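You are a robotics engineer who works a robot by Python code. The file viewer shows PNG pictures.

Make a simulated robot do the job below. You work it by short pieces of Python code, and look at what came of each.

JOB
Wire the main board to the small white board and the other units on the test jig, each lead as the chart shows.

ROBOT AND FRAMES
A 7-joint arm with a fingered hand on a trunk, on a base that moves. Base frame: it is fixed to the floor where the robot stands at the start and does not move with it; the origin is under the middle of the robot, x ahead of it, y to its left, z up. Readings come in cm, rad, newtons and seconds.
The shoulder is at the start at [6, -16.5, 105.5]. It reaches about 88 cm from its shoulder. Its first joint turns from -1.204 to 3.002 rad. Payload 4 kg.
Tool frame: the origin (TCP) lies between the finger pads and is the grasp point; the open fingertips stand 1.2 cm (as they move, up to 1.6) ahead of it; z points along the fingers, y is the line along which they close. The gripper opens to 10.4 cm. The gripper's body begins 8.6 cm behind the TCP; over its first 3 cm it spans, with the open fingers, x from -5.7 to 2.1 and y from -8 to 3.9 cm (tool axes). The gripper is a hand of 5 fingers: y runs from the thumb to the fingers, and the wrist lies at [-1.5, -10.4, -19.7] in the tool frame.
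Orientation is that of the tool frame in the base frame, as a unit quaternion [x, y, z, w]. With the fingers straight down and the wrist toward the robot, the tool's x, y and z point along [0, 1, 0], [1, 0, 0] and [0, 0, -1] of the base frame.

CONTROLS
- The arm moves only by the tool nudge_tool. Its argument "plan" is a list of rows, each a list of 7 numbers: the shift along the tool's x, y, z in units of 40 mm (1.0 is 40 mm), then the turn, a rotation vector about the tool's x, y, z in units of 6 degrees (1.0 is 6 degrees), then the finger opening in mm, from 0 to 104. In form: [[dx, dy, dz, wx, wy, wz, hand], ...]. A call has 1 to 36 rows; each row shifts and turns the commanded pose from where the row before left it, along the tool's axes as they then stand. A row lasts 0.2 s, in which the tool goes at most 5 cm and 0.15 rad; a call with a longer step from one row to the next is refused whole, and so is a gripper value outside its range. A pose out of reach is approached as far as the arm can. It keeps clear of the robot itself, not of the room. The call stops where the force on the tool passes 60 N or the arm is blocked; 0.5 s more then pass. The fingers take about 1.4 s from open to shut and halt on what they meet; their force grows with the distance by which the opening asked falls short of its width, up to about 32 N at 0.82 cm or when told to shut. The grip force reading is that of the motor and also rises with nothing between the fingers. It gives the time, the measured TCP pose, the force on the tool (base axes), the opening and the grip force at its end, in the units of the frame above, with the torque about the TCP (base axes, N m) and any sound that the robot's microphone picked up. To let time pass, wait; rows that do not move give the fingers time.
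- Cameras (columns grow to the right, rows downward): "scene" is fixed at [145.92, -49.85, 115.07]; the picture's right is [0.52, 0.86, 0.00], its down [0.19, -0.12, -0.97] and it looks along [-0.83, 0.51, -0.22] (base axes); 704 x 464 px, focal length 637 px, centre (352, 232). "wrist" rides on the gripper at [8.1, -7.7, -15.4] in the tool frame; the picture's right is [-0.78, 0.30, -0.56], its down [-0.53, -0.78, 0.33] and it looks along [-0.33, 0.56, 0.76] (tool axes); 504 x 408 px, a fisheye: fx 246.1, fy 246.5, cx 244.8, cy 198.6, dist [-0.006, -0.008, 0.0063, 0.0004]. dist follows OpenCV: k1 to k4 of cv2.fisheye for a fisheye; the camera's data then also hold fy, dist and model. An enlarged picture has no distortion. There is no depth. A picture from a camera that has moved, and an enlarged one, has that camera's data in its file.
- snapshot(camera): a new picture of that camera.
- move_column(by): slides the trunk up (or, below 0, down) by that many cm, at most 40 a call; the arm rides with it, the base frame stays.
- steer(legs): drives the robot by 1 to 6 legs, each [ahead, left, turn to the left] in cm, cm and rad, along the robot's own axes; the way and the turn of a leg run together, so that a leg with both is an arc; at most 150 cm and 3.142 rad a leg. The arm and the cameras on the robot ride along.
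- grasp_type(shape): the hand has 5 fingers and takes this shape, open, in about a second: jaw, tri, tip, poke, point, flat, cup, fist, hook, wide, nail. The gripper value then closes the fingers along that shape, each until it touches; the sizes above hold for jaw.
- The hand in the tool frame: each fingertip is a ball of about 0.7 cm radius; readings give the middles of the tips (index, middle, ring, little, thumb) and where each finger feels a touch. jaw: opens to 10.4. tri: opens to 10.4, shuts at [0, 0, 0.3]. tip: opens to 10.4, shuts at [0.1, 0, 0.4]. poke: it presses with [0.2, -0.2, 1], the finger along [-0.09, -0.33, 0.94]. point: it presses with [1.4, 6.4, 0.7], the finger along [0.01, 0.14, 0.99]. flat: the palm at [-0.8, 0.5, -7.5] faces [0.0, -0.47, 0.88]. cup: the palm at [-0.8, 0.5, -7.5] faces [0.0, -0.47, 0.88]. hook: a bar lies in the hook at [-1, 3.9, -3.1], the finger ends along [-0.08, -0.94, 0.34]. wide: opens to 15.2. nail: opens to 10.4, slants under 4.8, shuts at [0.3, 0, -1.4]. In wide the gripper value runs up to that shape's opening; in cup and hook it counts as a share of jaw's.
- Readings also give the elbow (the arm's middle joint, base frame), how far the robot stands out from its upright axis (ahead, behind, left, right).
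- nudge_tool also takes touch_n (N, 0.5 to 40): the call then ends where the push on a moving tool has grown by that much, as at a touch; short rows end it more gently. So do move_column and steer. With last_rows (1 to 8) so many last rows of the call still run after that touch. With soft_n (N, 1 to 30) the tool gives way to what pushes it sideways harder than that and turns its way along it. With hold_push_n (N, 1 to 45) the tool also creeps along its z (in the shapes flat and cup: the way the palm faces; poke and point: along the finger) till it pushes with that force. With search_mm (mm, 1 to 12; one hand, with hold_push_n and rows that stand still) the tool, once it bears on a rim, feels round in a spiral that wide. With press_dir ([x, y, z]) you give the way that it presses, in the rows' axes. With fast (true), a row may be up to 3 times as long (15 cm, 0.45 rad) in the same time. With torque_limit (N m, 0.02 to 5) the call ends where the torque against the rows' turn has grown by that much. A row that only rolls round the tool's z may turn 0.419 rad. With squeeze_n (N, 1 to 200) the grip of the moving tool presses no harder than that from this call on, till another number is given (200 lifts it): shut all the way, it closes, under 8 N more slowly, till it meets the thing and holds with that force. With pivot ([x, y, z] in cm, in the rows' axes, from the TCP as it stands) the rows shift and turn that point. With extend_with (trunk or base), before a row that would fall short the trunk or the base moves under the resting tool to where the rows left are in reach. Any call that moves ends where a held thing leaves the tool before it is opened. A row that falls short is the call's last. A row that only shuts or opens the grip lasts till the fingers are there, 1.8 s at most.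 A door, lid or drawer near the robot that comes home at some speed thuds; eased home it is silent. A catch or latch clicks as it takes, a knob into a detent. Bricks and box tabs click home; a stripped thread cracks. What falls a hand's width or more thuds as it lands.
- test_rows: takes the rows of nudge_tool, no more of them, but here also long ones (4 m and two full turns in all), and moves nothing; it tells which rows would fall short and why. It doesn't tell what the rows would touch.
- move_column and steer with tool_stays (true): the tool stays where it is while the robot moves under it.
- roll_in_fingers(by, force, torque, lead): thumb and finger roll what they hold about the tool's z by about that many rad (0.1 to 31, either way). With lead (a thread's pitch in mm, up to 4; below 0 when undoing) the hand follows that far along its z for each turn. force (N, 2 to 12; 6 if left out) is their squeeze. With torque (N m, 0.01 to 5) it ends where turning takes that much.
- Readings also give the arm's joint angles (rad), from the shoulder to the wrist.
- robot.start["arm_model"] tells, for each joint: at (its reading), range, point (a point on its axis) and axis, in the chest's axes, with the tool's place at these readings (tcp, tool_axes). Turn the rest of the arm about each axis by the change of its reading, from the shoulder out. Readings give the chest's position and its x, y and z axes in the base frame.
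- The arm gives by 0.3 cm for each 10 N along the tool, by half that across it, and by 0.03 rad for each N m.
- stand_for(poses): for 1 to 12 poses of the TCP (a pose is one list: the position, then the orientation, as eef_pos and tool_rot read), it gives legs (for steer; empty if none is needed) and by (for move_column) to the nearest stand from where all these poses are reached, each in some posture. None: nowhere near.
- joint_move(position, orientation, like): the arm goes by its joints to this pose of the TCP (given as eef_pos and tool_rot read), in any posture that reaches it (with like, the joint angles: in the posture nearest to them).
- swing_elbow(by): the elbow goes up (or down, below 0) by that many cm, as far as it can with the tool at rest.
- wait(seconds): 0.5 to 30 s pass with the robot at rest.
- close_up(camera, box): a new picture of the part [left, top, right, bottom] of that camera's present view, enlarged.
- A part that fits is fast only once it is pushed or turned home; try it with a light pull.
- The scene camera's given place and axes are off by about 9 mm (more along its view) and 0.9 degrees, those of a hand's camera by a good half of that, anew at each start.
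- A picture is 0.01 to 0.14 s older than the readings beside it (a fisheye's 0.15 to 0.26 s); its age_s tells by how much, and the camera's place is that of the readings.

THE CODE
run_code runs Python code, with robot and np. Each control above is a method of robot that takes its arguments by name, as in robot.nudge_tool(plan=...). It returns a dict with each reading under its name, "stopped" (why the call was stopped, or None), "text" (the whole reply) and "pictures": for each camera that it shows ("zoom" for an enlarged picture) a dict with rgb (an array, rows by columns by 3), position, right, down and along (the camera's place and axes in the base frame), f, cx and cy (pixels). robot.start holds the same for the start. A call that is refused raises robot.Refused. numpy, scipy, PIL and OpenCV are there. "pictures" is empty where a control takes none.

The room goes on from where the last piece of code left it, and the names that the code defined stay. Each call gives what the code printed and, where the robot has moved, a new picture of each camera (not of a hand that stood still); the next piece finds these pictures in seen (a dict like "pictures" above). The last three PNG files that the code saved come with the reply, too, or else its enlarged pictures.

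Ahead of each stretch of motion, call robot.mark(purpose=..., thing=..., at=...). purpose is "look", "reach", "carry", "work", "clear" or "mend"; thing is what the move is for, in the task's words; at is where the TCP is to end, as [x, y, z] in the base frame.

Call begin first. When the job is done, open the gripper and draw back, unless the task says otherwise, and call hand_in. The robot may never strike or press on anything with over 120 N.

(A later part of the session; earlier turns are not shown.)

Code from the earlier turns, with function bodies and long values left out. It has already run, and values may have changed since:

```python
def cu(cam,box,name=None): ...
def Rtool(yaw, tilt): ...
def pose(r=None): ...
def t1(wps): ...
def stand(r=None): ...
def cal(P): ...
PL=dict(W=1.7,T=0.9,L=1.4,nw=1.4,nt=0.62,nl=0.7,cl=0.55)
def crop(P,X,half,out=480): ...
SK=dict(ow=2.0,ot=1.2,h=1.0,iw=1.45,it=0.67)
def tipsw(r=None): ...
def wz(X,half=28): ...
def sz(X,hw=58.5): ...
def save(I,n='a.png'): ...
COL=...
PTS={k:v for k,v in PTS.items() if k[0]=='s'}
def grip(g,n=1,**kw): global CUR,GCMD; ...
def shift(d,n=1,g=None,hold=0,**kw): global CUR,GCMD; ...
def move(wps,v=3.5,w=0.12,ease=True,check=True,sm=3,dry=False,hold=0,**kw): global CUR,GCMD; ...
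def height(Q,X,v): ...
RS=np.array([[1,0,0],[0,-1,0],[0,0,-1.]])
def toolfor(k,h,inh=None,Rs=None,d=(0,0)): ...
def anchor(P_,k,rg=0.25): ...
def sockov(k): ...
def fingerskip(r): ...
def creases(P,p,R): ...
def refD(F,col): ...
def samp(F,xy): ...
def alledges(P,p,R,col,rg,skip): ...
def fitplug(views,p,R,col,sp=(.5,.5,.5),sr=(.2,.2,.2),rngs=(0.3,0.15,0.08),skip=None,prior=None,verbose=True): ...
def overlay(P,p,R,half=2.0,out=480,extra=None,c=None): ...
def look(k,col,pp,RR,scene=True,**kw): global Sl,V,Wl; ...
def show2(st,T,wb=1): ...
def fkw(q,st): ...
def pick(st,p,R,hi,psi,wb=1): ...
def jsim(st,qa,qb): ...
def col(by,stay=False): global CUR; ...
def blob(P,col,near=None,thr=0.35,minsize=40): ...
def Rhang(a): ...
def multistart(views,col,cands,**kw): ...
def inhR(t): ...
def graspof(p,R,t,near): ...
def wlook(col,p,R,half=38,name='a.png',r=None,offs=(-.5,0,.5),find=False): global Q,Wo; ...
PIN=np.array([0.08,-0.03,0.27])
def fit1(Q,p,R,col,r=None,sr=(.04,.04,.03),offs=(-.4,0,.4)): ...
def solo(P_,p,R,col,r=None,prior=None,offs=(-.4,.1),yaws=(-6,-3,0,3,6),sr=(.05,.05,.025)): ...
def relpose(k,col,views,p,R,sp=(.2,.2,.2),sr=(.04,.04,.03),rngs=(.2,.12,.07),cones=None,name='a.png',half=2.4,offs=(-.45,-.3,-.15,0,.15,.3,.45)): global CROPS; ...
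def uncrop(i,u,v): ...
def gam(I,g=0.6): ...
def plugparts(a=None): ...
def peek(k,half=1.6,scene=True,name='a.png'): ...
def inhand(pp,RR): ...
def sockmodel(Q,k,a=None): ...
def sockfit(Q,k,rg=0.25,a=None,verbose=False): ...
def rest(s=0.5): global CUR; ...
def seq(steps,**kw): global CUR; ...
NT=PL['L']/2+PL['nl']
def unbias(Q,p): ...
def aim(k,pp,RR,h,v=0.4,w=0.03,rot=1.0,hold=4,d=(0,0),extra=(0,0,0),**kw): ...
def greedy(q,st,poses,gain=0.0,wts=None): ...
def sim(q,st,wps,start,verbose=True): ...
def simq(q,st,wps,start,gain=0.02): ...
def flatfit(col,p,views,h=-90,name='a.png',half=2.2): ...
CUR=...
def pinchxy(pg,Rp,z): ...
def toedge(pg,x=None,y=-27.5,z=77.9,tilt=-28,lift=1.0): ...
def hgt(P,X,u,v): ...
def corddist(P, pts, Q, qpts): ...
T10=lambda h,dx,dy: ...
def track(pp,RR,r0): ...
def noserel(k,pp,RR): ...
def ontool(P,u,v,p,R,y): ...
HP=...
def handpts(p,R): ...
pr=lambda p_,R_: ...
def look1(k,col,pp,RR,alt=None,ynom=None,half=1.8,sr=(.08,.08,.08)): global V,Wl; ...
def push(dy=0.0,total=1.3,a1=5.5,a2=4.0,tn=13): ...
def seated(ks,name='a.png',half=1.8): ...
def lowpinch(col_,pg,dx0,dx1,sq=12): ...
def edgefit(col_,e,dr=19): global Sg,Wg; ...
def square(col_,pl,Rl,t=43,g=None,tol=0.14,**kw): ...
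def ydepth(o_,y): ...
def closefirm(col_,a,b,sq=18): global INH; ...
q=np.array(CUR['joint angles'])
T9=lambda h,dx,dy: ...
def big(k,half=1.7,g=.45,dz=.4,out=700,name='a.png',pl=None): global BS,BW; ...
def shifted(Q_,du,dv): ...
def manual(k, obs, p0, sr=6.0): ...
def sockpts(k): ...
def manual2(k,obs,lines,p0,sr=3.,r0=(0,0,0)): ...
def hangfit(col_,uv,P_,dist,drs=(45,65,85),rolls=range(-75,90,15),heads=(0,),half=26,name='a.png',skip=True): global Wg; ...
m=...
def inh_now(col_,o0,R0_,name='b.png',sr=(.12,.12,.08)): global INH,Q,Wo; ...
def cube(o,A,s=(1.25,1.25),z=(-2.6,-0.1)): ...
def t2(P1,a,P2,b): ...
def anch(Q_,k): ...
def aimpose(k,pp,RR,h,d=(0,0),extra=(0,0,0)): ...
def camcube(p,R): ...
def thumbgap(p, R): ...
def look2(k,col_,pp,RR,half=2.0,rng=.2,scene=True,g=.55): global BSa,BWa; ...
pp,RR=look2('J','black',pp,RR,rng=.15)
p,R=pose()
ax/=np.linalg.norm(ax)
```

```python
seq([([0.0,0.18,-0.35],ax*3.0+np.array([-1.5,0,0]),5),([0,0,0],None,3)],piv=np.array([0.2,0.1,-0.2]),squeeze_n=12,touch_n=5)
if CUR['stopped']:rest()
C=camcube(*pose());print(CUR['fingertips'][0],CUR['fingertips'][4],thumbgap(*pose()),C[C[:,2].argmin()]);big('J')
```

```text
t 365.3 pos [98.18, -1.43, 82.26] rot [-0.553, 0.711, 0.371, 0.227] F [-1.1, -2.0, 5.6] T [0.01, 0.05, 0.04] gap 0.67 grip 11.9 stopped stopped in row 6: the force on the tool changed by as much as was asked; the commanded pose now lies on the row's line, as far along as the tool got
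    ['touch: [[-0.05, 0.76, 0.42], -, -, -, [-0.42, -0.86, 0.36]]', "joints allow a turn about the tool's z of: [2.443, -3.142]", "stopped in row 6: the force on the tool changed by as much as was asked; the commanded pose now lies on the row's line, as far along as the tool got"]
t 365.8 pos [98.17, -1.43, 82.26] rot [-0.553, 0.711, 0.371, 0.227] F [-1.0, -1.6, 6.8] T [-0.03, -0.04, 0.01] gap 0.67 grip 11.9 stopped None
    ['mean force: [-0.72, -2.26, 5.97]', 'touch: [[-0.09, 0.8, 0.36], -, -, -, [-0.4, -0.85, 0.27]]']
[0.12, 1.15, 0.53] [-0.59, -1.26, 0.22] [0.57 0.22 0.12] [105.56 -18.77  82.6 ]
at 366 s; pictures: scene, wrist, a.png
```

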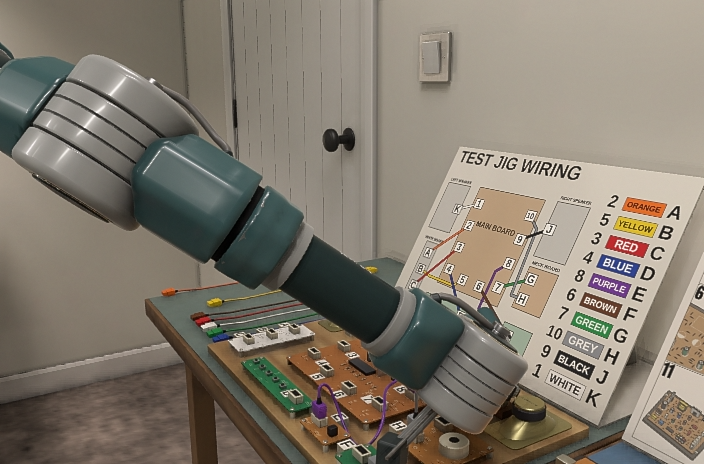

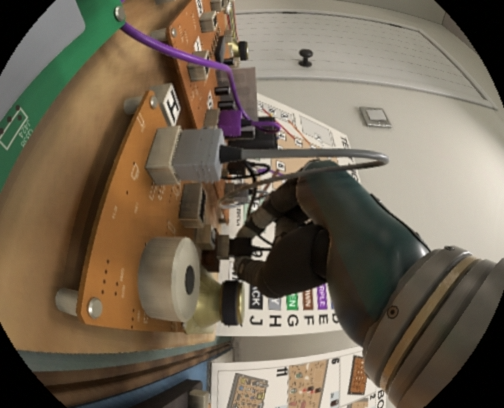

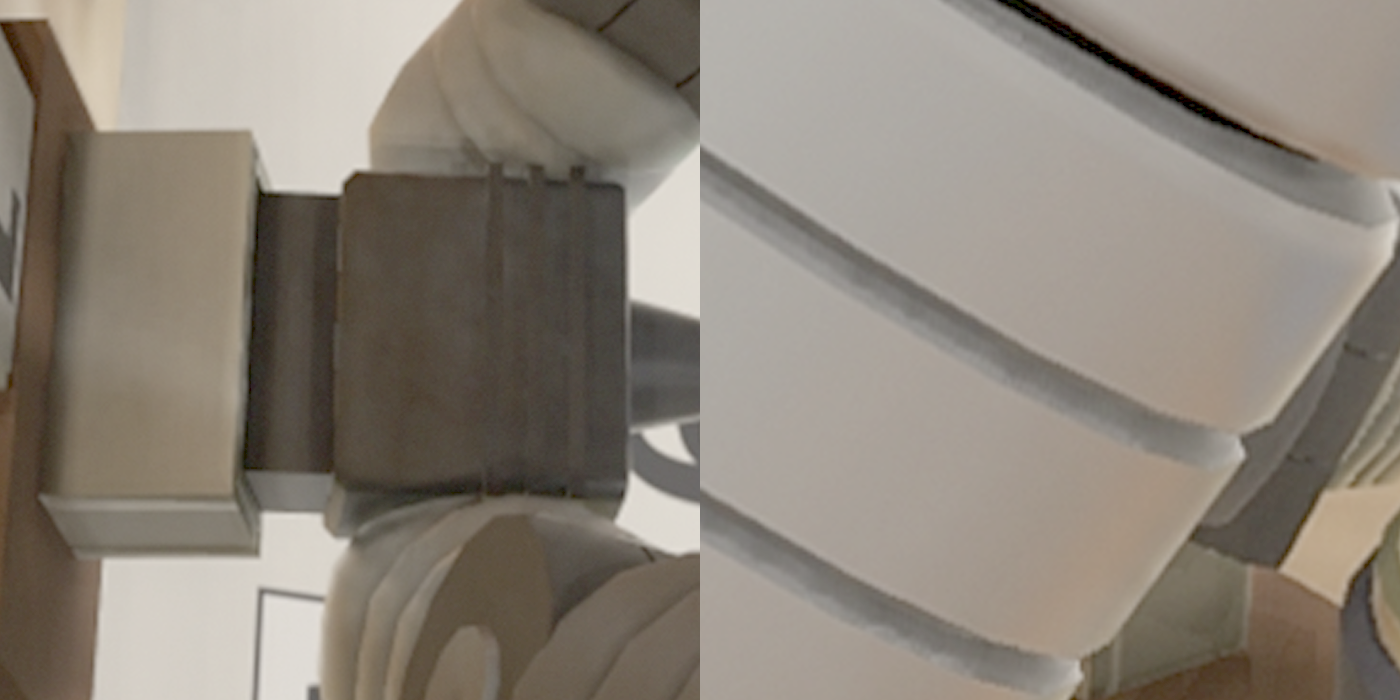

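```python
shift([-0.05,-0.28,-0.55],n=5,hold=3,touch_n=11)
if CUR['stopped']:rest()
C=camcube(*pose());print(CUR['fingertips'][0],CUR['fingertips'][4],thumbgap(*pose()),C[C[:,2].argmin()]);big('J')
```

```text
t 367.6 pos [98.2, -1.56, 82.06] rot [-0.55, 0.71, 0.375, 0.229] F [-1.4, -0.1, 13.9] T [0.02, 0.0, 0.01] gap 0.66 grip 12.1 stopped None
    ['mean force: [-0.18, 0.19, 13.64]', 'touch: [[-0.1, 0.75, 0.41], -, -, -, [-0.61, -0.68, 0.3]]', "joints allow a turn about the tool's z of: [2.443, -3.142]"]
[0.03, 1.21, 0.48] [-0.67, -1.21, 0.24] [0.53 0.12 0.05] [105.54 -18.92  82.2 ]
at 368 s; pictures: scene, wrist, a.png
```

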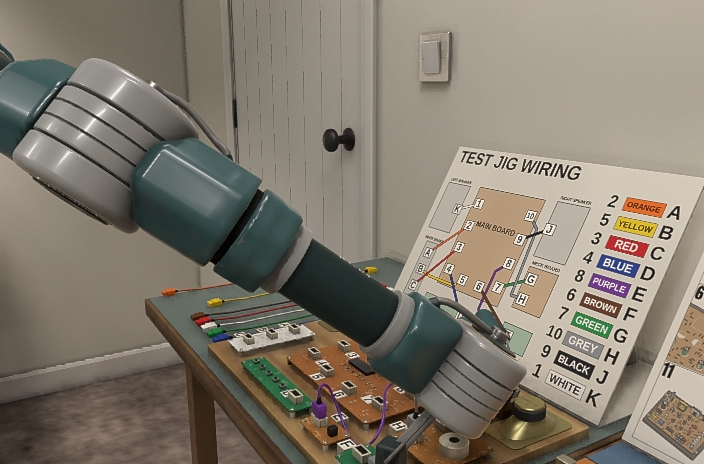

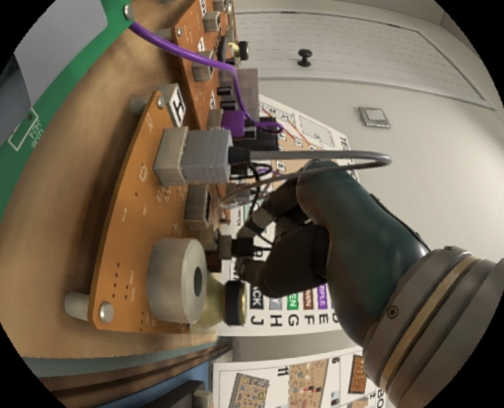

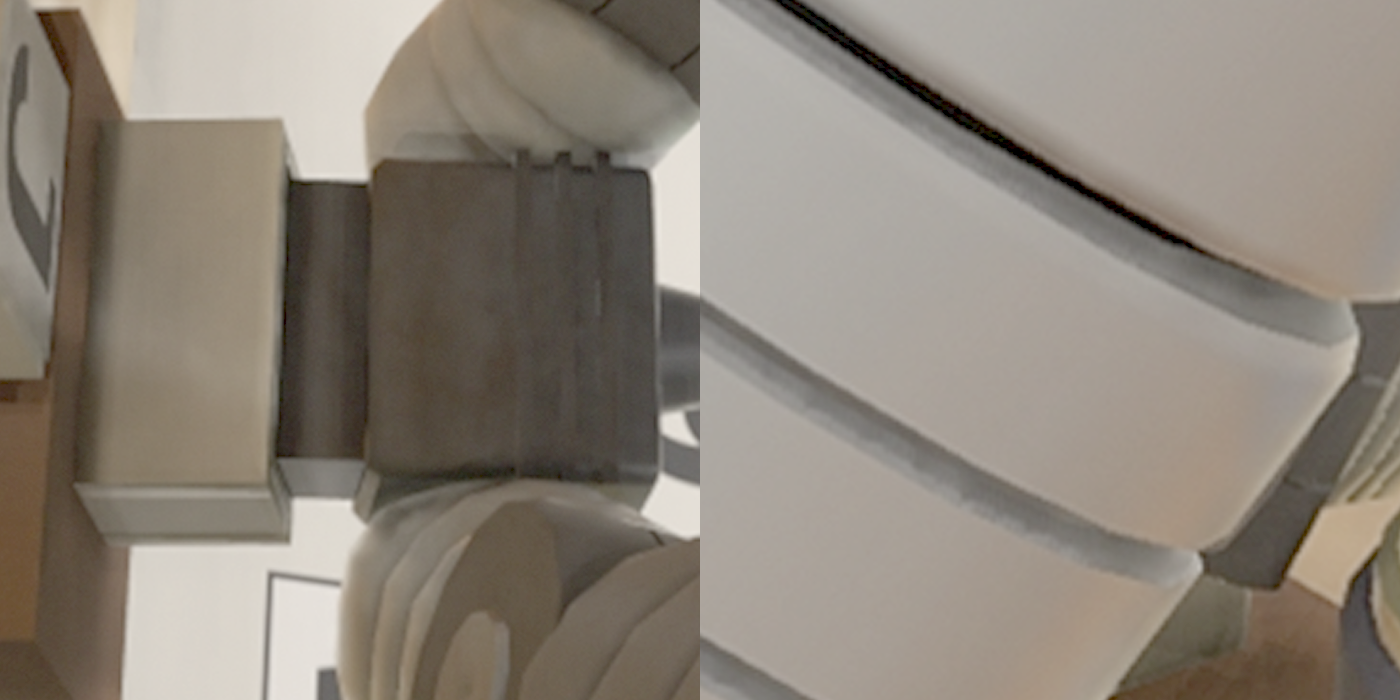

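```python
shift([0.04,-0.4,0.03],n=4,hold=3)
C=camcube(*pose());print(CUR['fingertips'][0],CUR['fingertips'][4],thumbgap(*pose()),C[C[:,2].argmin()]);big('J')
```

```text
t 369.1 pos [98.18, -1.92, 81.87] rot [-0.551, 0.711, 0.373, 0.229] F [0.3, 3.5, 7.5] T [0.05, 0.04, 0.0] gap 0.71 grip 11.2 stopped None
    ['mean force: [-0.05, 3.34, 7.93]', 'touch: [[-0.11, 0.83, 0.37], -, -, -, [-0.55, -0.72, 0.25]]', "joints allow a turn about the tool's z of: [2.443, -3.142]", 'heard: snap']
[0.03, 1.21, 0.48] [-0.67, -1.21, 0.24] [0.53 0.15 0.16] [105.51 -19.28  82.1 ]
at 369 s; pictures: scene, wrist, a.png
```

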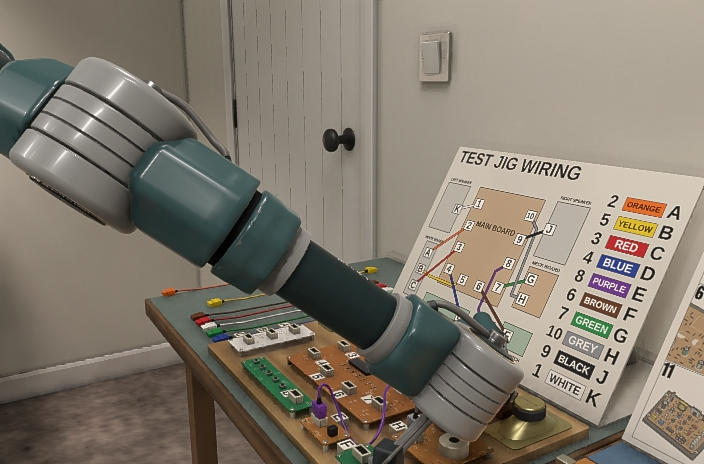

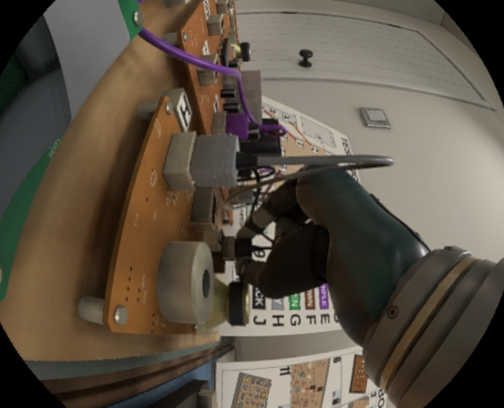

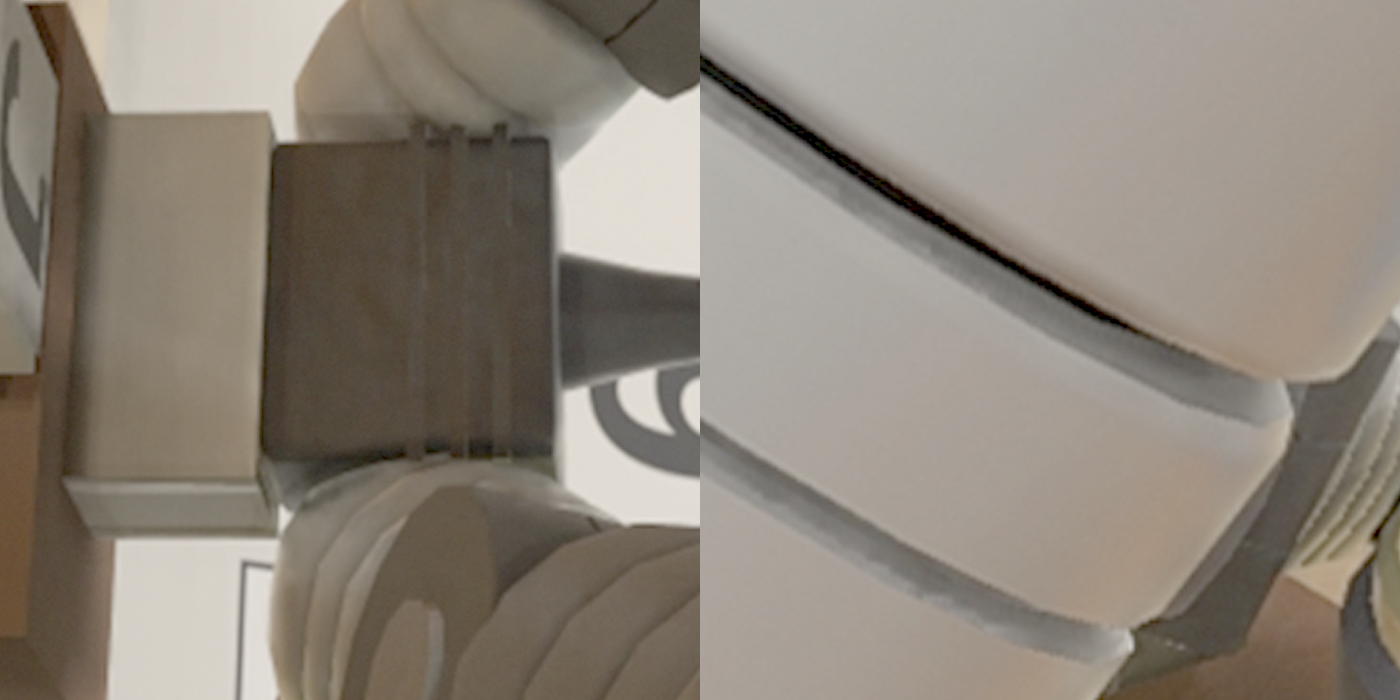

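```python
def finish(ax,unroll=6,up=0.6,dy=0.2,g=22,pull=True):
    seq([([-0.03,dy,up],-ax*unroll,4),([0,0,0],None,3)],piv=np.array([0.1,0.1,-0.25]))
    f=CUR['mean force'][2]
    if pull and f>-1.2:shift([0,0,min(0.3,(f+2.0)/20)],n=1,hold=3)
    print('pull',CUR['mean force']);grip(g)
finish(ax,unroll=8,up=0.6,dy=0.25)
robot.mark(purpose='clear',thing='black plug in socket J',at=[96,-12,100])
p,R=pose();move([(p-R[:,2]*1.5+[-.2,0,2],R,22),([97.5,-6,89],Rtool(180,47),22),([96,-12,94],Rtool(180,40),22)],v=2.4)
col(9);Z=cu('scene',[280,310,514,464],'b.png');seated(['J','9','10','H'],'c.png');Zg=cu('scene',[175,265,400,350],'a.png')
```

```text
t 370.6 pos [98.02, -1.73, 81.89] rot [-0.593, 0.681, 0.341, 0.263] F [-0.7, 2.8, 0.3] T [0.05, -0.01, 0.04] gap 0.75 grip 12.3 stopped None
    ['mean force: [0.72, 1.86, 1.03]', 'touch: [[0.03, 0.74, 0.4], -, -, -, [-0.28, -0.91, 0.25]]', "joints allow a turn about the tool's z of: [2.618, -2.967]"]
t 371.5 pos [98.04, -1.73, 81.94] rot [-0.593, 0.681, 0.341, 0.262] F [-0.8, 2.6, -1.5] T [0.0, -0.01, 0.02] gap 0.75 grip 11.9 stopped None
    ['mean force: [0.14, 1.84, -1.1]', 'touch: [[-0.02, 0.63, 0.39], -, -, -, [-0.32, -0.91, 0.32]]', "joints allow a turn about the tool's z of: [2.618, -2.967]"]
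pull [0.14, 1.84, -1.1]
t 372.8 pos [98.07, -1.82, 82.35] rot [-0.593, 0.681, 0.34, 0.264] F [-2.8, 0.0, 2.2] T [-0.02, -0.1, -0.04] gap 2.26 grip 0.1 stopped None
    ['mean force: [-1.35, 0.6, 0.3]', 'touch: [-, -, -, -, [-0.08, -2.93, -0.62]]', "joints allow a turn about the tool's z of: [2.618, -2.967]"]
t 375.0 pos [96.12, -11.9, 93.99] rot [0.666, -0.662, -0.243, -0.242] F [0.2, -0.8, 0.0] T [-0.01, 0.0, 0.02] gap 2.26 grip 0.1 stopped None
    ["joints allow a turn about the tool's z of: [2.269, -3.142]"]
t 376.9 pos [96.05, -11.87, 102.71] rot [0.666, -0.662, -0.243, -0.242] F [-0.7, 0.3, -0.2] T [0.0, 0.0, 0.01] gap 2.26 grip 0.0 stopped None
   q [1.454, 1.67, -1.709, 1.555, -0.616, 0.949, 0.775] elbow [100.59, -54.13, 127.34] chest [50.64, -58.89, 127.35]
at 377 s; pictures: scene, wrist, b.png, c.png, a.png
```

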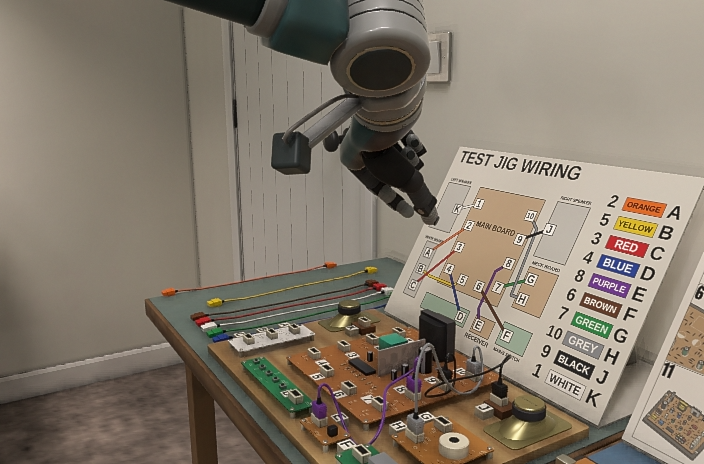

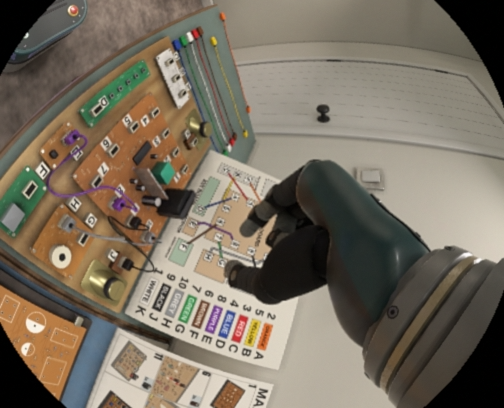

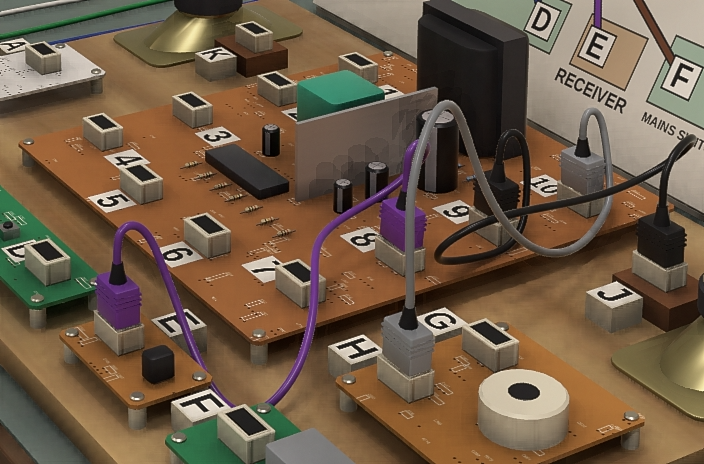

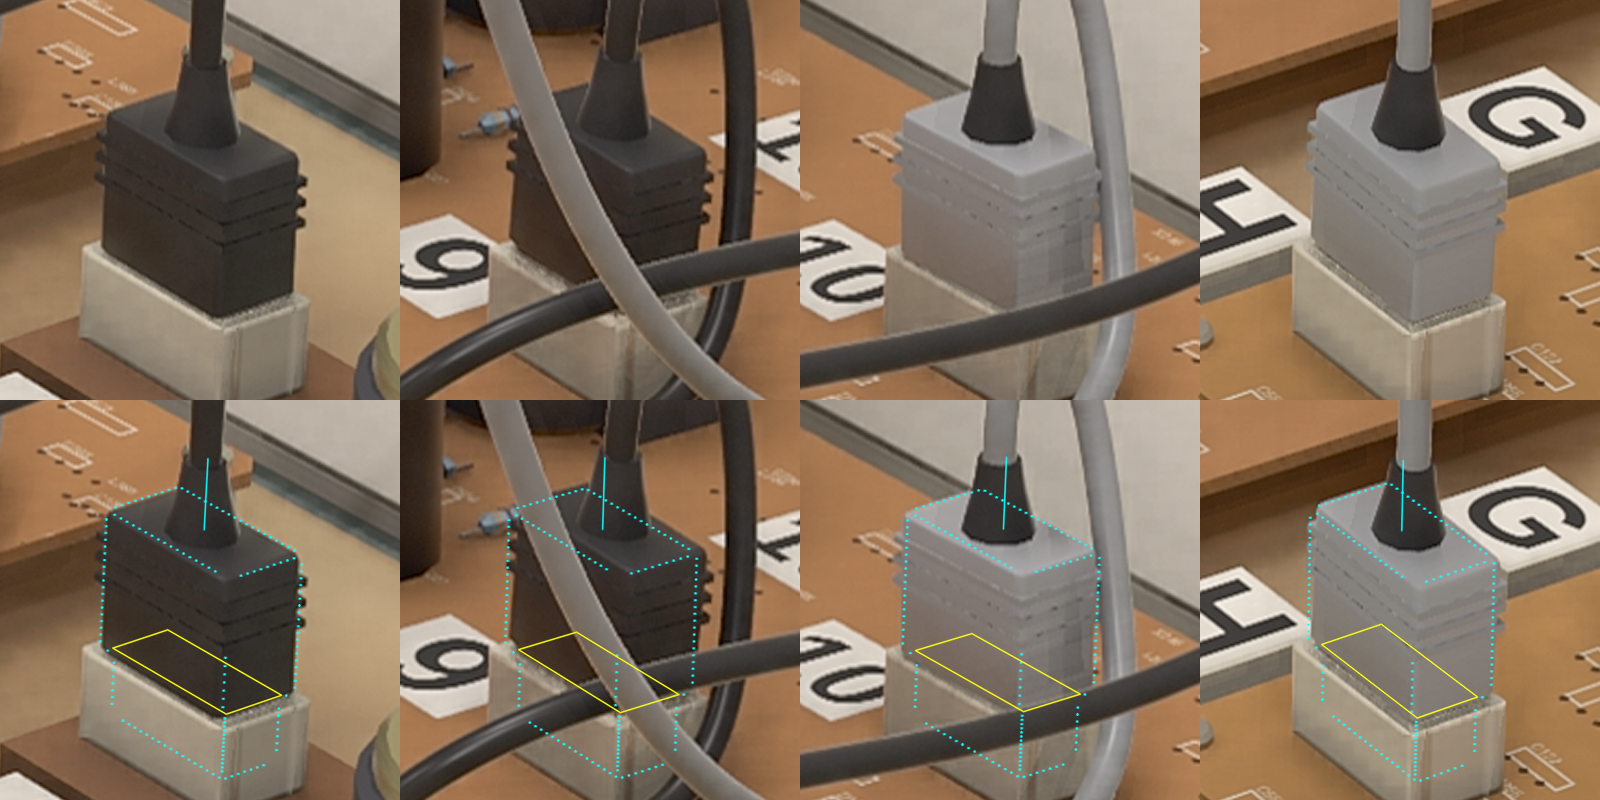

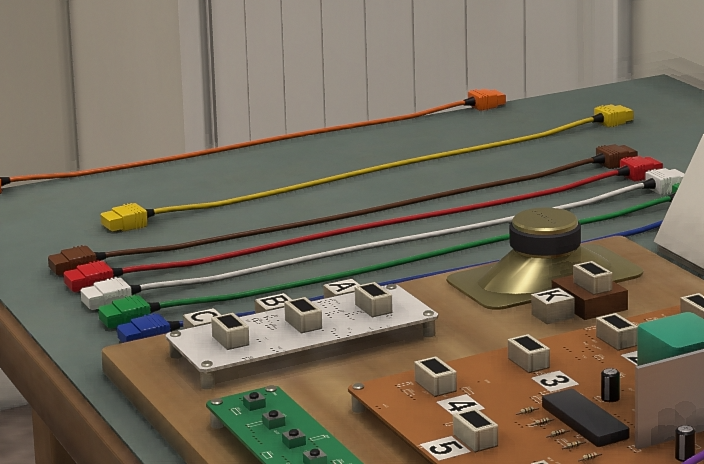

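```python
import inspect
print(PL,SK,NT,RS,PIN,COL)
print({k:np.round(v,2) for k,v in PTS.items()})
S=robot.snapshot(camera='scene')['pictures']['scene'];W=robot.snapshot(camera='wrist')['pictures']['wrist']
save(S['rgb'],'a.png');save(W['rgb'],'b.png')
```

```text
{'W': 1.62, 'T': 0.935, 'L': 1.39, 'nw': 1.41, 'nt': 0.66, 'nl': 0.69, 'cl': 0.7, 'bv': 0.06, 'tp': 0.06, 'tl': 0.11, 'tw': 0.05} {'ow': 1.85, 'ot': 1.05, 'h': 0.85, 'iw': 1.45, 'it': 0.67} 1.3849999999999998 [[ 1.  0.  0.]
 [ 0. -1.  0.]
 [ 0.  0. -1.]] [ 0.08 -0.03  0.27] {'purple': (120, 55, 150), 'orange': (235, 110, 30), 'yellow': (215, 185, 30), 'red': (205, 35, 40), 'green': (45, 145, 65), 'blue': (45, 65, 160), 'brown': (115, 68, 45), 'grey': (128, 126, 126), 'white': (220, 215, 205), 'black': (32, 32, 32)}
{'fblue': array([ 60.82, -20.33,  78.46]), 'fgreen': array([ 58.12, -20.33,  78.45]), 'forange': array([ 35.33, -21.05,  78.47]), 'fpurple': array([ 41.89, -20.33,  78.47]), 'fred': array([ 52.7 , -20.33,  78.48]), 'fyellow': array([ 45.1 , -15.86,  78.46]), 'rorange': array([35.15, 11.65, 78.44]), 'rpurple': array([41.78, 12.33, 78.47]), 'rred': array([52.67, 12.3 , 78.46]), 'ryellow': array([42.8 , 16.72, 78.46]), 's1': array([76.63,  0.02, 81.04]), 's10': array([92.28,  0.04, 81.03]), 's2': array([76.6 , -4.44, 81.02]), 's3': array([76.61, -8.97, 81.03]), 's4': array([ 76.65, -13.49,  81.03]), 's5': array([ 81.95, -14.5 ,  81.03]), 's6': array([ 87.28, -14.51,  81.03]), 's7': array([ 92.31, -13.51,  81.03]), 's8': array([92.32, -9.01, 81.04]), 's9': array([92.3 , -4.49, 81.03]), 'sA': array([ 67.59, -11.97,  81.03]), 'sB': array([ 67.59, -15.48,  81.03]), 'sC': array([ 67.6 , -18.99,  81.03]), 'sD': array([ 85.97, -20.71,  81.03]), 'sE': array([ 91.69, -20.72,  81.02]), 'sF': array([ 99.53, -20.33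,  81.03]), 'sG': array([ 99.32, -10.31,  81.03]), 'sH': array([ 99.32, -13.92,  81.03]), 'sJ': array([98.33, -1.5 , 81.05]), 'sK': array([70.67, -1.97, 81.06])}
at 377 s; pictures: a.png, b.png
```

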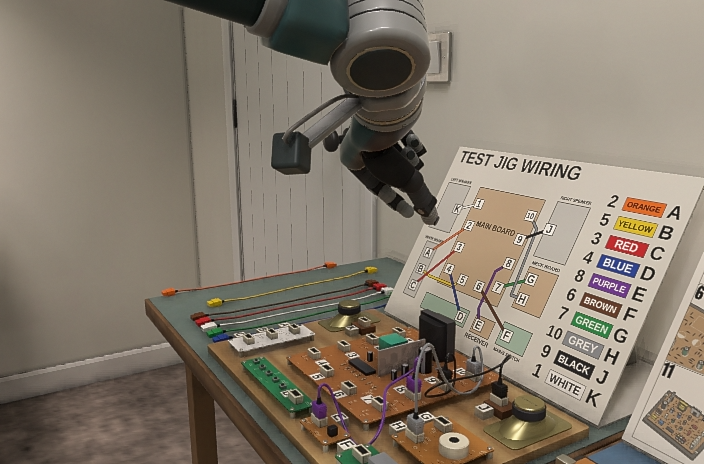

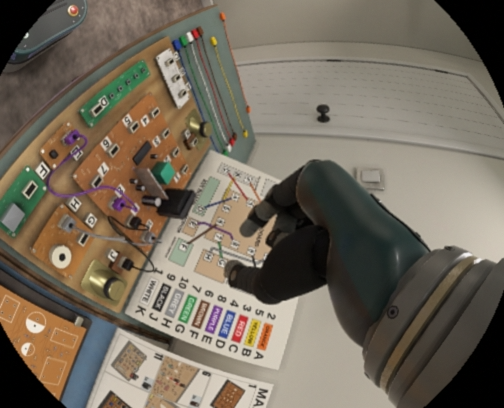

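```python
cu('scene',[390,140,704,400],'a.png');cu('scene',[280,320,540,464],'b.png');cu('wrist',[10,110,170,270],'c.png')
print(HP)
```

```text
{'ringlow': (-3.3, 1, -2.7), 'ringlow2': (-3.6, 2.8, -2.9), 'litlow': (-4.9, 1, -3.4), 'litlow2': (-5.3, 2.7, -3.7), 'litback': (-5.8, 2.5, -4.8), 'litmcp': (-5.7, 3.0, -8), 'midlow': (-1.5, 2.8, -3.0), 'idxpip': (0.3, 3.9, -3.0), 'thumbbase': (2.2, -5, -7), 'cam': (np.float64(8.06812758347567), np.float64(-7.692040132363527), np.float64(-15.375578209356059)), 'wrist': (-1.5, -10.4, -19.7), 'thumbip': (0.9, -2.6, -1.7), 'thumbmcp': (1.3, -4.3, -4.2)}
at 377 s; pictures: a.png, b.png, c.png
```

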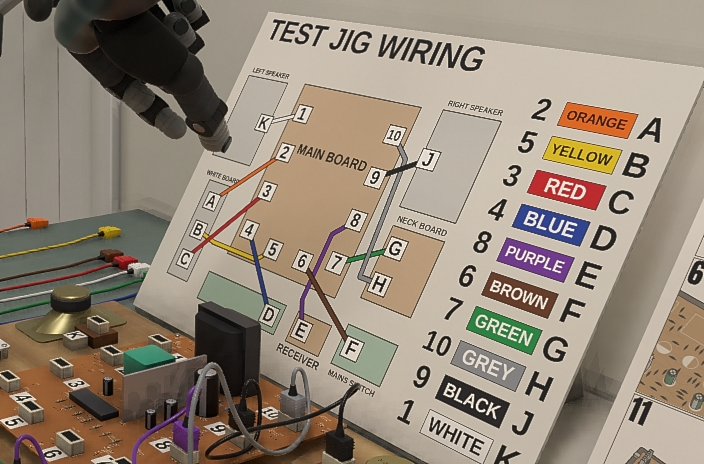

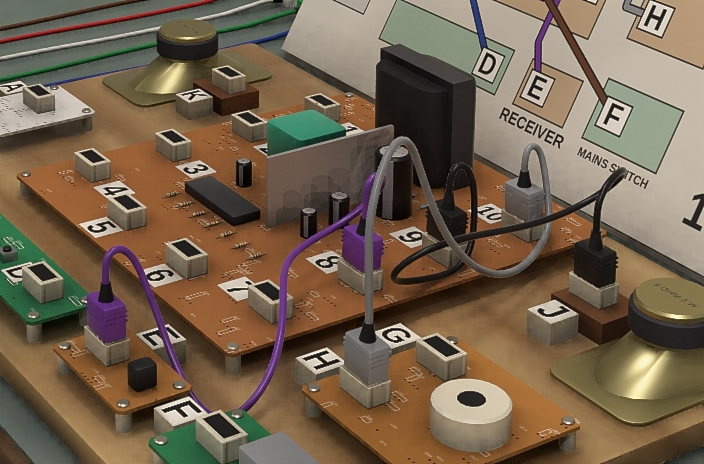

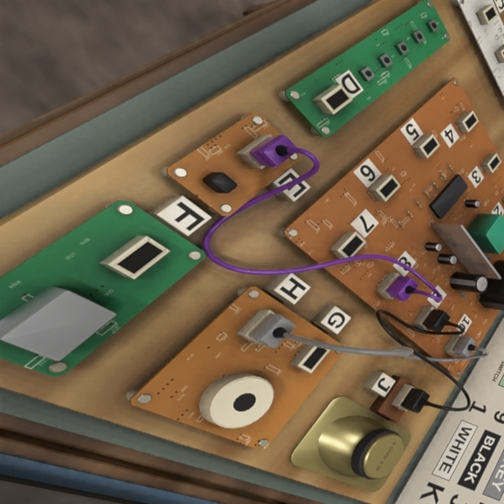

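```python
print(CUR['fingertips'],CUR['finger_gap'])
pg=np.array([58.1,-20.4,78.43]);Rp=Rtool(180,-37);hv=pinchxy(pg,Rp,81.3)
wps=[([88,-18,102],Rtool(180,28),22),([72,-17,100],Rtool(180,-2),22),([59,-20,90],Rtool(180,-32),18),([hv[0],hv[1],85],Rp,16),(hv,Rp,16)]
q,m,dq,Q_=simq(CUR['joint angles'],stand(),wps,pose());print(q.round(2),m,dq);print(t1(wps));handpts(hv,Rp)
```

```text
[[0.04, 1.81, 0.47], [-0.79, -0.39, -4.72], [-2.49, -0.73, -5.52], [-3.54, -0.79, -6.17], [-0.01, -1.9, 0.34]] 2.26
[ 1.02  0.64 -1.65  1.27 -0.94  1.21  2.1 ] 0.5724197237306825 0.19542775008242086
Traceback (most recent call last):
  File "code224", line 4, in <module>
    q,m,dq,Q_=simq(CUR['joint angles'],stand(),wps,pose());print(q.round(2),m,dq);print(t1(wps));handpts(hv,Rp)
                                                                                        ~~^^^^^
  File "code14", line 3, in t1
    s=test(wps);return s.split('\n')[0][:170]
  File "code13", line 33, in test
    rows=rows_from([(np.array(a,float),b,g) for a,b in wps],p,R)
                                                ^^^
ValueError: too many values to unpack (expected 2)
at 377 s; pictures: none, as the robot has not moved
```

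```python
wps=[([88,-18,102],Rtool(180,28),22),([72,-17,100],Rtool(180,-2),22),([59,-20,90],Rtool(180,-32),17),([hv[0],hv[1],85],Rp,14),(hv,Rp,14)]
robot.mark(purpose='reach',thing='green lead, front plug',at=[float(x) for x in pinchxy(pg,Rp,79.15)])
move(wps,v=3.5,sm=4,hold=1)
print(CUR['joint angles'],tipsw());handpts(*pose())
Wg=cal(wz(pg,34));Sg=cal(sz(pg))
pl,Rl=flatfit('green',pg,[Wg,Sg],half=3.5)
```

```text
t 380.9 pos [58.23, -20.32, 81.47] rot [-0.67, 0.671, -0.225, -0.227] F [-0.2, -0.1, 0.1] T [0.03, 0.0, -0.01] gap 1.58 grip 0.1 stopped None
    ["joints allow a turn about the tool's z of: [0.698, -5.411]"]
[1.091, 0.653, -1.775, 1.288, -0.85, 1.159, 2.058] (array([ 56.78, -20.67,  81.2 ]), array([ 59.73, -20.46,  81.29]))
  ringlow   [ 57.2 -16.1  81.6]
  ringlow2  [ 55.4 -15.7  81.6]
  litlow    [ 57.2 -14.4  81.2]
  litlow2   [ 55.5 -13.9  81.2]
  litback   [ 55.7 -12.8  81.8]
  litmcp    [ 55.3 -10.9  84.4]
  midlow    [ 55.4 -17.3  83. ]
  idxpip    [ 54.3 -18.7  84. ]
  thumbbase [ 63.3 -17.8  88.4]
  cam       [ 66.  -17.5  98.6]
  wrist     [68.7 -7.2 96.2]
  thumbip   [ 60.8 -20.   83.4]
  thumbmcp  [ 62.5 -18.8  85.6]
best inliers 114
green [ 58.15 -20.36  78.46] droop 0.2 head 0.5 roll -0.2
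at 381 s; pictures: scene, wrist, a.png
```

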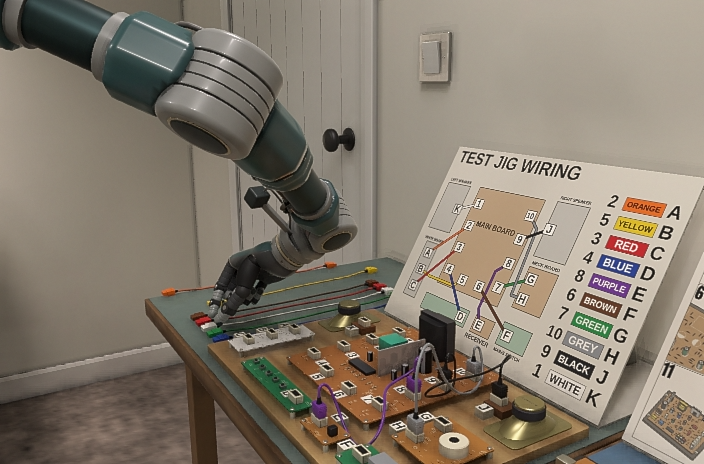

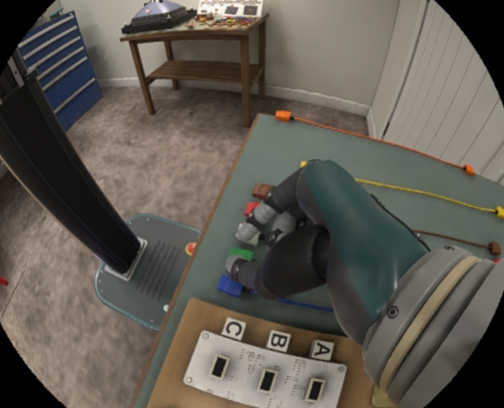

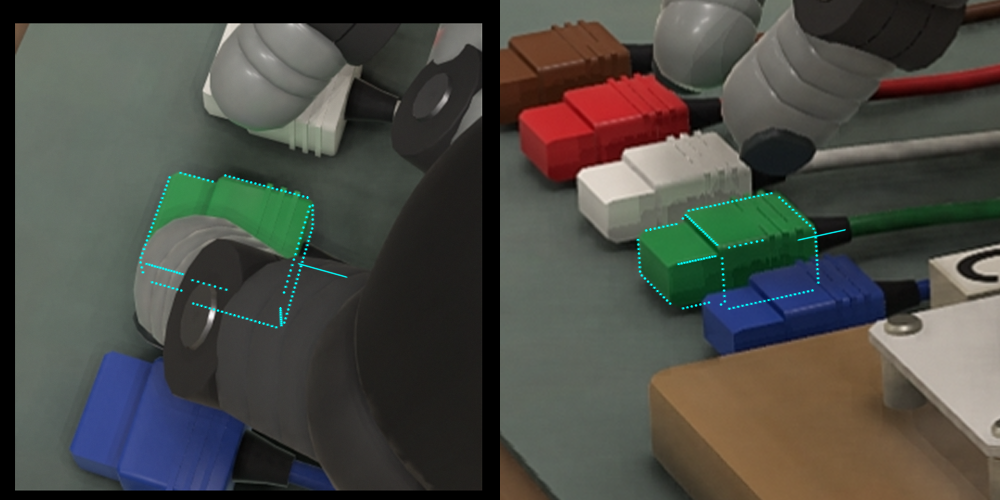

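```python
pg=pl.copy();p,R=pose();i_,t_=tipsw();dx=pg[0]-(i_[0]+t_[0])/2;dy=pg[1]+0.03-(i_[1]+t_[1])/2
move([([p[0]+dx,p[1]+dy,80.2],R,14),([p[0]+dx,p[1]+dy,79.55],R,14)],v=0.4,ease=False,check=False,touch_n=2.0)
print(tipsw(),CUR.get('touch'),CUR['text'][-400:])
save(np.hstack([gam(crop(cal(f(pg)),pg,3,500)['rgb'],.7) for f in (wz,sz)]))
```

```text
t 382.6 pos [58.09, -20.08, 79.73] rot [-0.67, 0.671, -0.225, -0.225] F [0.8, -0.3, -0.4] T [0.01, -0.03, -0.01] gap 1.35 grip 0.1 stopped stopped in row 5: the force on the tool changed by as much as was asked; the commanded pose now lies on the row's line, as far along as the tool got
    ["joints allow a turn about the tool's z of: [0.698, -1.047]", "stopped in row 5: the force on the tool changed by as much as was asked; the commanded pose now lies on the row's line, as far along as the tool got"]
(array([ 56.69, -20.27,  79.42]), array([ 59.59, -20.21,  79.56])) None ]
trunk travel left (down, up): [-77.0, 14.0]
robot x, y, heading: [49.81, -59.04, 1.581]
stands out: [57.1, 24.0, 24.0, 42.2]
chest position: [50.29, -58.59, 127.6]
chest axes: [[-0.0046, 1.0, -0.0026], [-1.0, -0.0046, 0.0024], [0.0024, 0.0026, 1.0]]
stopped in row 5: the force on the tool changed by as much as was asked; the commanded pose now lies on the row's line, as far along as the tool got
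at 383 s; pictures: scene, wrist, a.png
```

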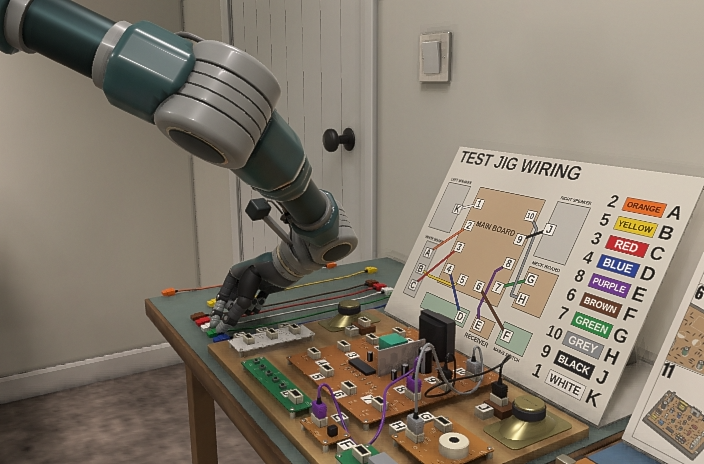

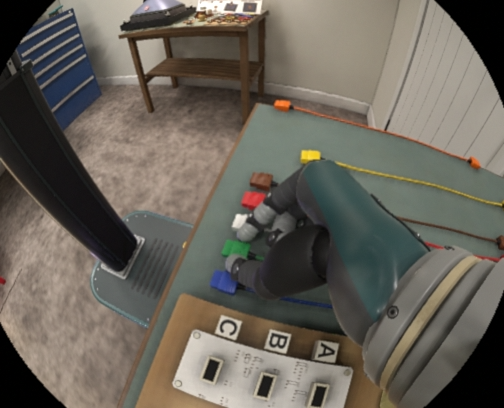

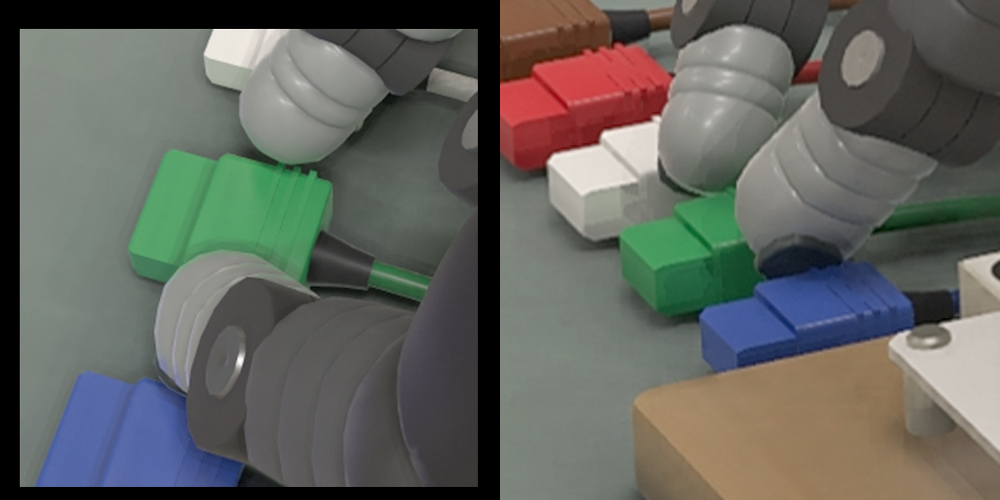

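```python
shift([0.05,0,-0.06],n=2,g=19,hold=1);print(tipsw());grip(24);print(tipsw())
save(np.hstack([gam(crop(cal(f(pg)),pg,3,500)['rgb'],.7) for f in (wz,sz)]))
```

```text
t 384.5 pos [58.22, -20.19, 79.6] rot [-0.67, 0.671, -0.225, -0.226] F [-0.6, -0.1, 1.8] T [0.01, 0.04, 0.02] gap 1.93 grip 0.1 stopped None
    ['touch: [[-0.47, 2.14, 0.65], -, -, -, [-0.5, -2.34, 0.5]]', "joints allow a turn about the tool's z of: [0.698, -1.047]"]
(array([ 56.62, -20.44,  79.29]), array([ 59.95, -20.44,  79.39]))
t 385.2 pos [58.21, -20.18, 79.6] rot [-0.67, 0.671, -0.225, -0.226] F [0.4, -0.8, 3.7] T [-0.04, 0.01, -0.02] gap 2.45 grip 0.1 stopped None
    ['mean force: [0.17, -0.41, 2.97]', 'touch: [[-0.5, 2.7, 0.5], -, -, -, [-0.62, -2.72, 0.49]]', "joints allow a turn about the tool's z of: [0.698, -1.047]"]
(array([ 56.18, -20.47,  79.37]), array([ 60.31, -20.25,  79.41]))
at 385 s; pictures: scene, wrist, a.png
```

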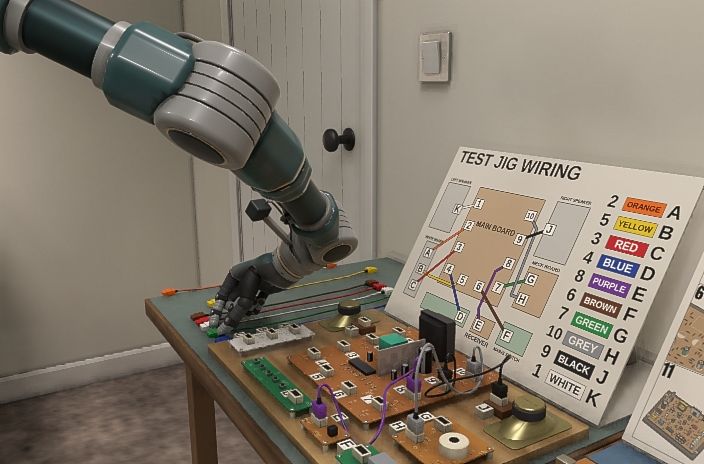

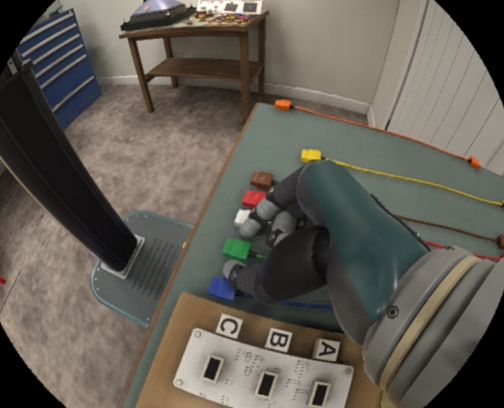

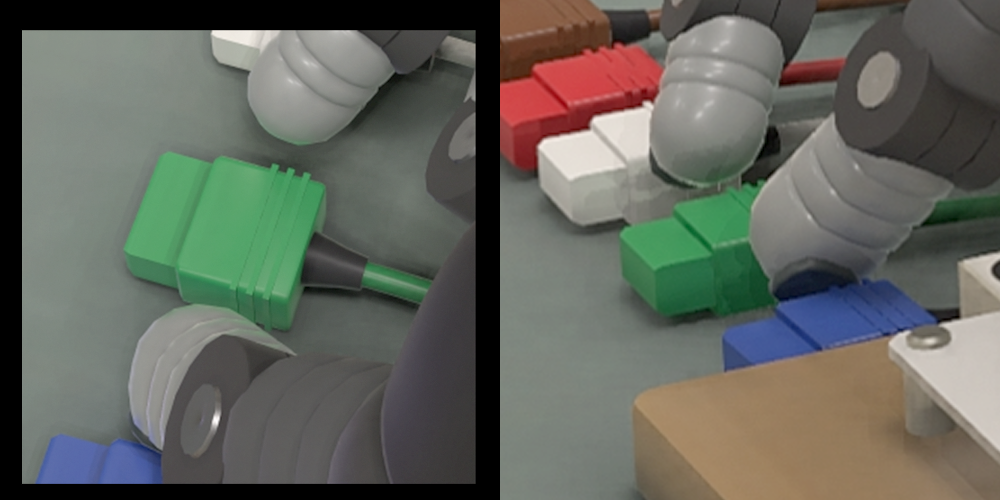

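```python
shift([-0.04,0.08,0.2],n=1,g=24);grip(19)
p,R=pose();i_,t_=tipsw();print(i_,t_)
lowpinch('green',pg,pg[0]-(i_[0]+t_[0])/2,0) if False else None
move([([p[0]+pg[0]-(i_[0]+t_[0])/2,p[1],79.1],R,19)],v=0.3,ease=False,check=False,touch_n=2.5)
p,R=pose();print(tipsw())
if p[2]<79.4:
    grip(0,squeeze_n=12);print(CUR['fingertips'][0],CUR['fingertips'][4])
save(np.hstack([gam(crop(cal(f(pg)),pg,3,500)['rgb'],.7) for f in (wz,sz)]))
```

```text
t 385.9 pos [58.06, -19.92, 79.82] rot [-0.67, 0.671, -0.226, -0.225] F [-0.2, -0.9, 0.2] T [0.01, 0.01, 0.01] gap 2.45 grip 0.0 stopped None
    ["joints allow a turn about the tool's z of: [0.698, -1.047]"]
t 386.5 pos [58.06, -19.91, 79.83] rot [-0.67, 0.671, -0.226, -0.225] F [-0.9, 0.2, -0.4] T [0.0, -0.01, 0.0] gap 1.84 grip 0.1 stopped None
    ['mean force: [-0.02, -0.16, -0.24]', "joints allow a turn about the tool's z of: [0.698, -1.047]"]
[ 56.36 -20.21  79.51] [ 59.84 -20.07  79.6 ]
t 387.9 pos [58.05, -19.89, 79.38] rot [-0.67, 0.671, -0.226, -0.225] F [0.2, 0.6, 0.1] T [0.02, -0.02, 0.01] gap 1.82 grip 0.1 stopped stopped in row 3: the force on the tool changed by as much as was asked; the commanded pose now lies on the row's line, as far along as the tool got
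    ["joints allow a turn about the tool's z of: [0.698, -1.047]", "stopped in row 3: the force on the tool changed by as much as was asked; the commanded pose now lies on the row's line, as far along as the tool got"]
(array([ 56.35, -20.19,  79.06]), array([ 59.78, -20.07,  79.12]))
t 389.0 pos [58.08, -19.88, 79.4] rot [-0.669, 0.672, -0.226, -0.225] F [0.2, 0.0, 0.7] T [0.02, 0.0, 0.01] gap 0.89 grip 11.7 stopped None
    ['mean force: [0.25, 0.32, 0.53]', 'touch: [[0.23, 0.7, 0.46], -, -, -, [-0.04, -0.89, 0.38]]', "joints allow a turn about the tool's z of: [0.698, -1.047]"]
[0.21, 1.21, 0.39] [0.04, -1.4, 0.29]
at 389 s; pictures: scene, wrist, a.png
```

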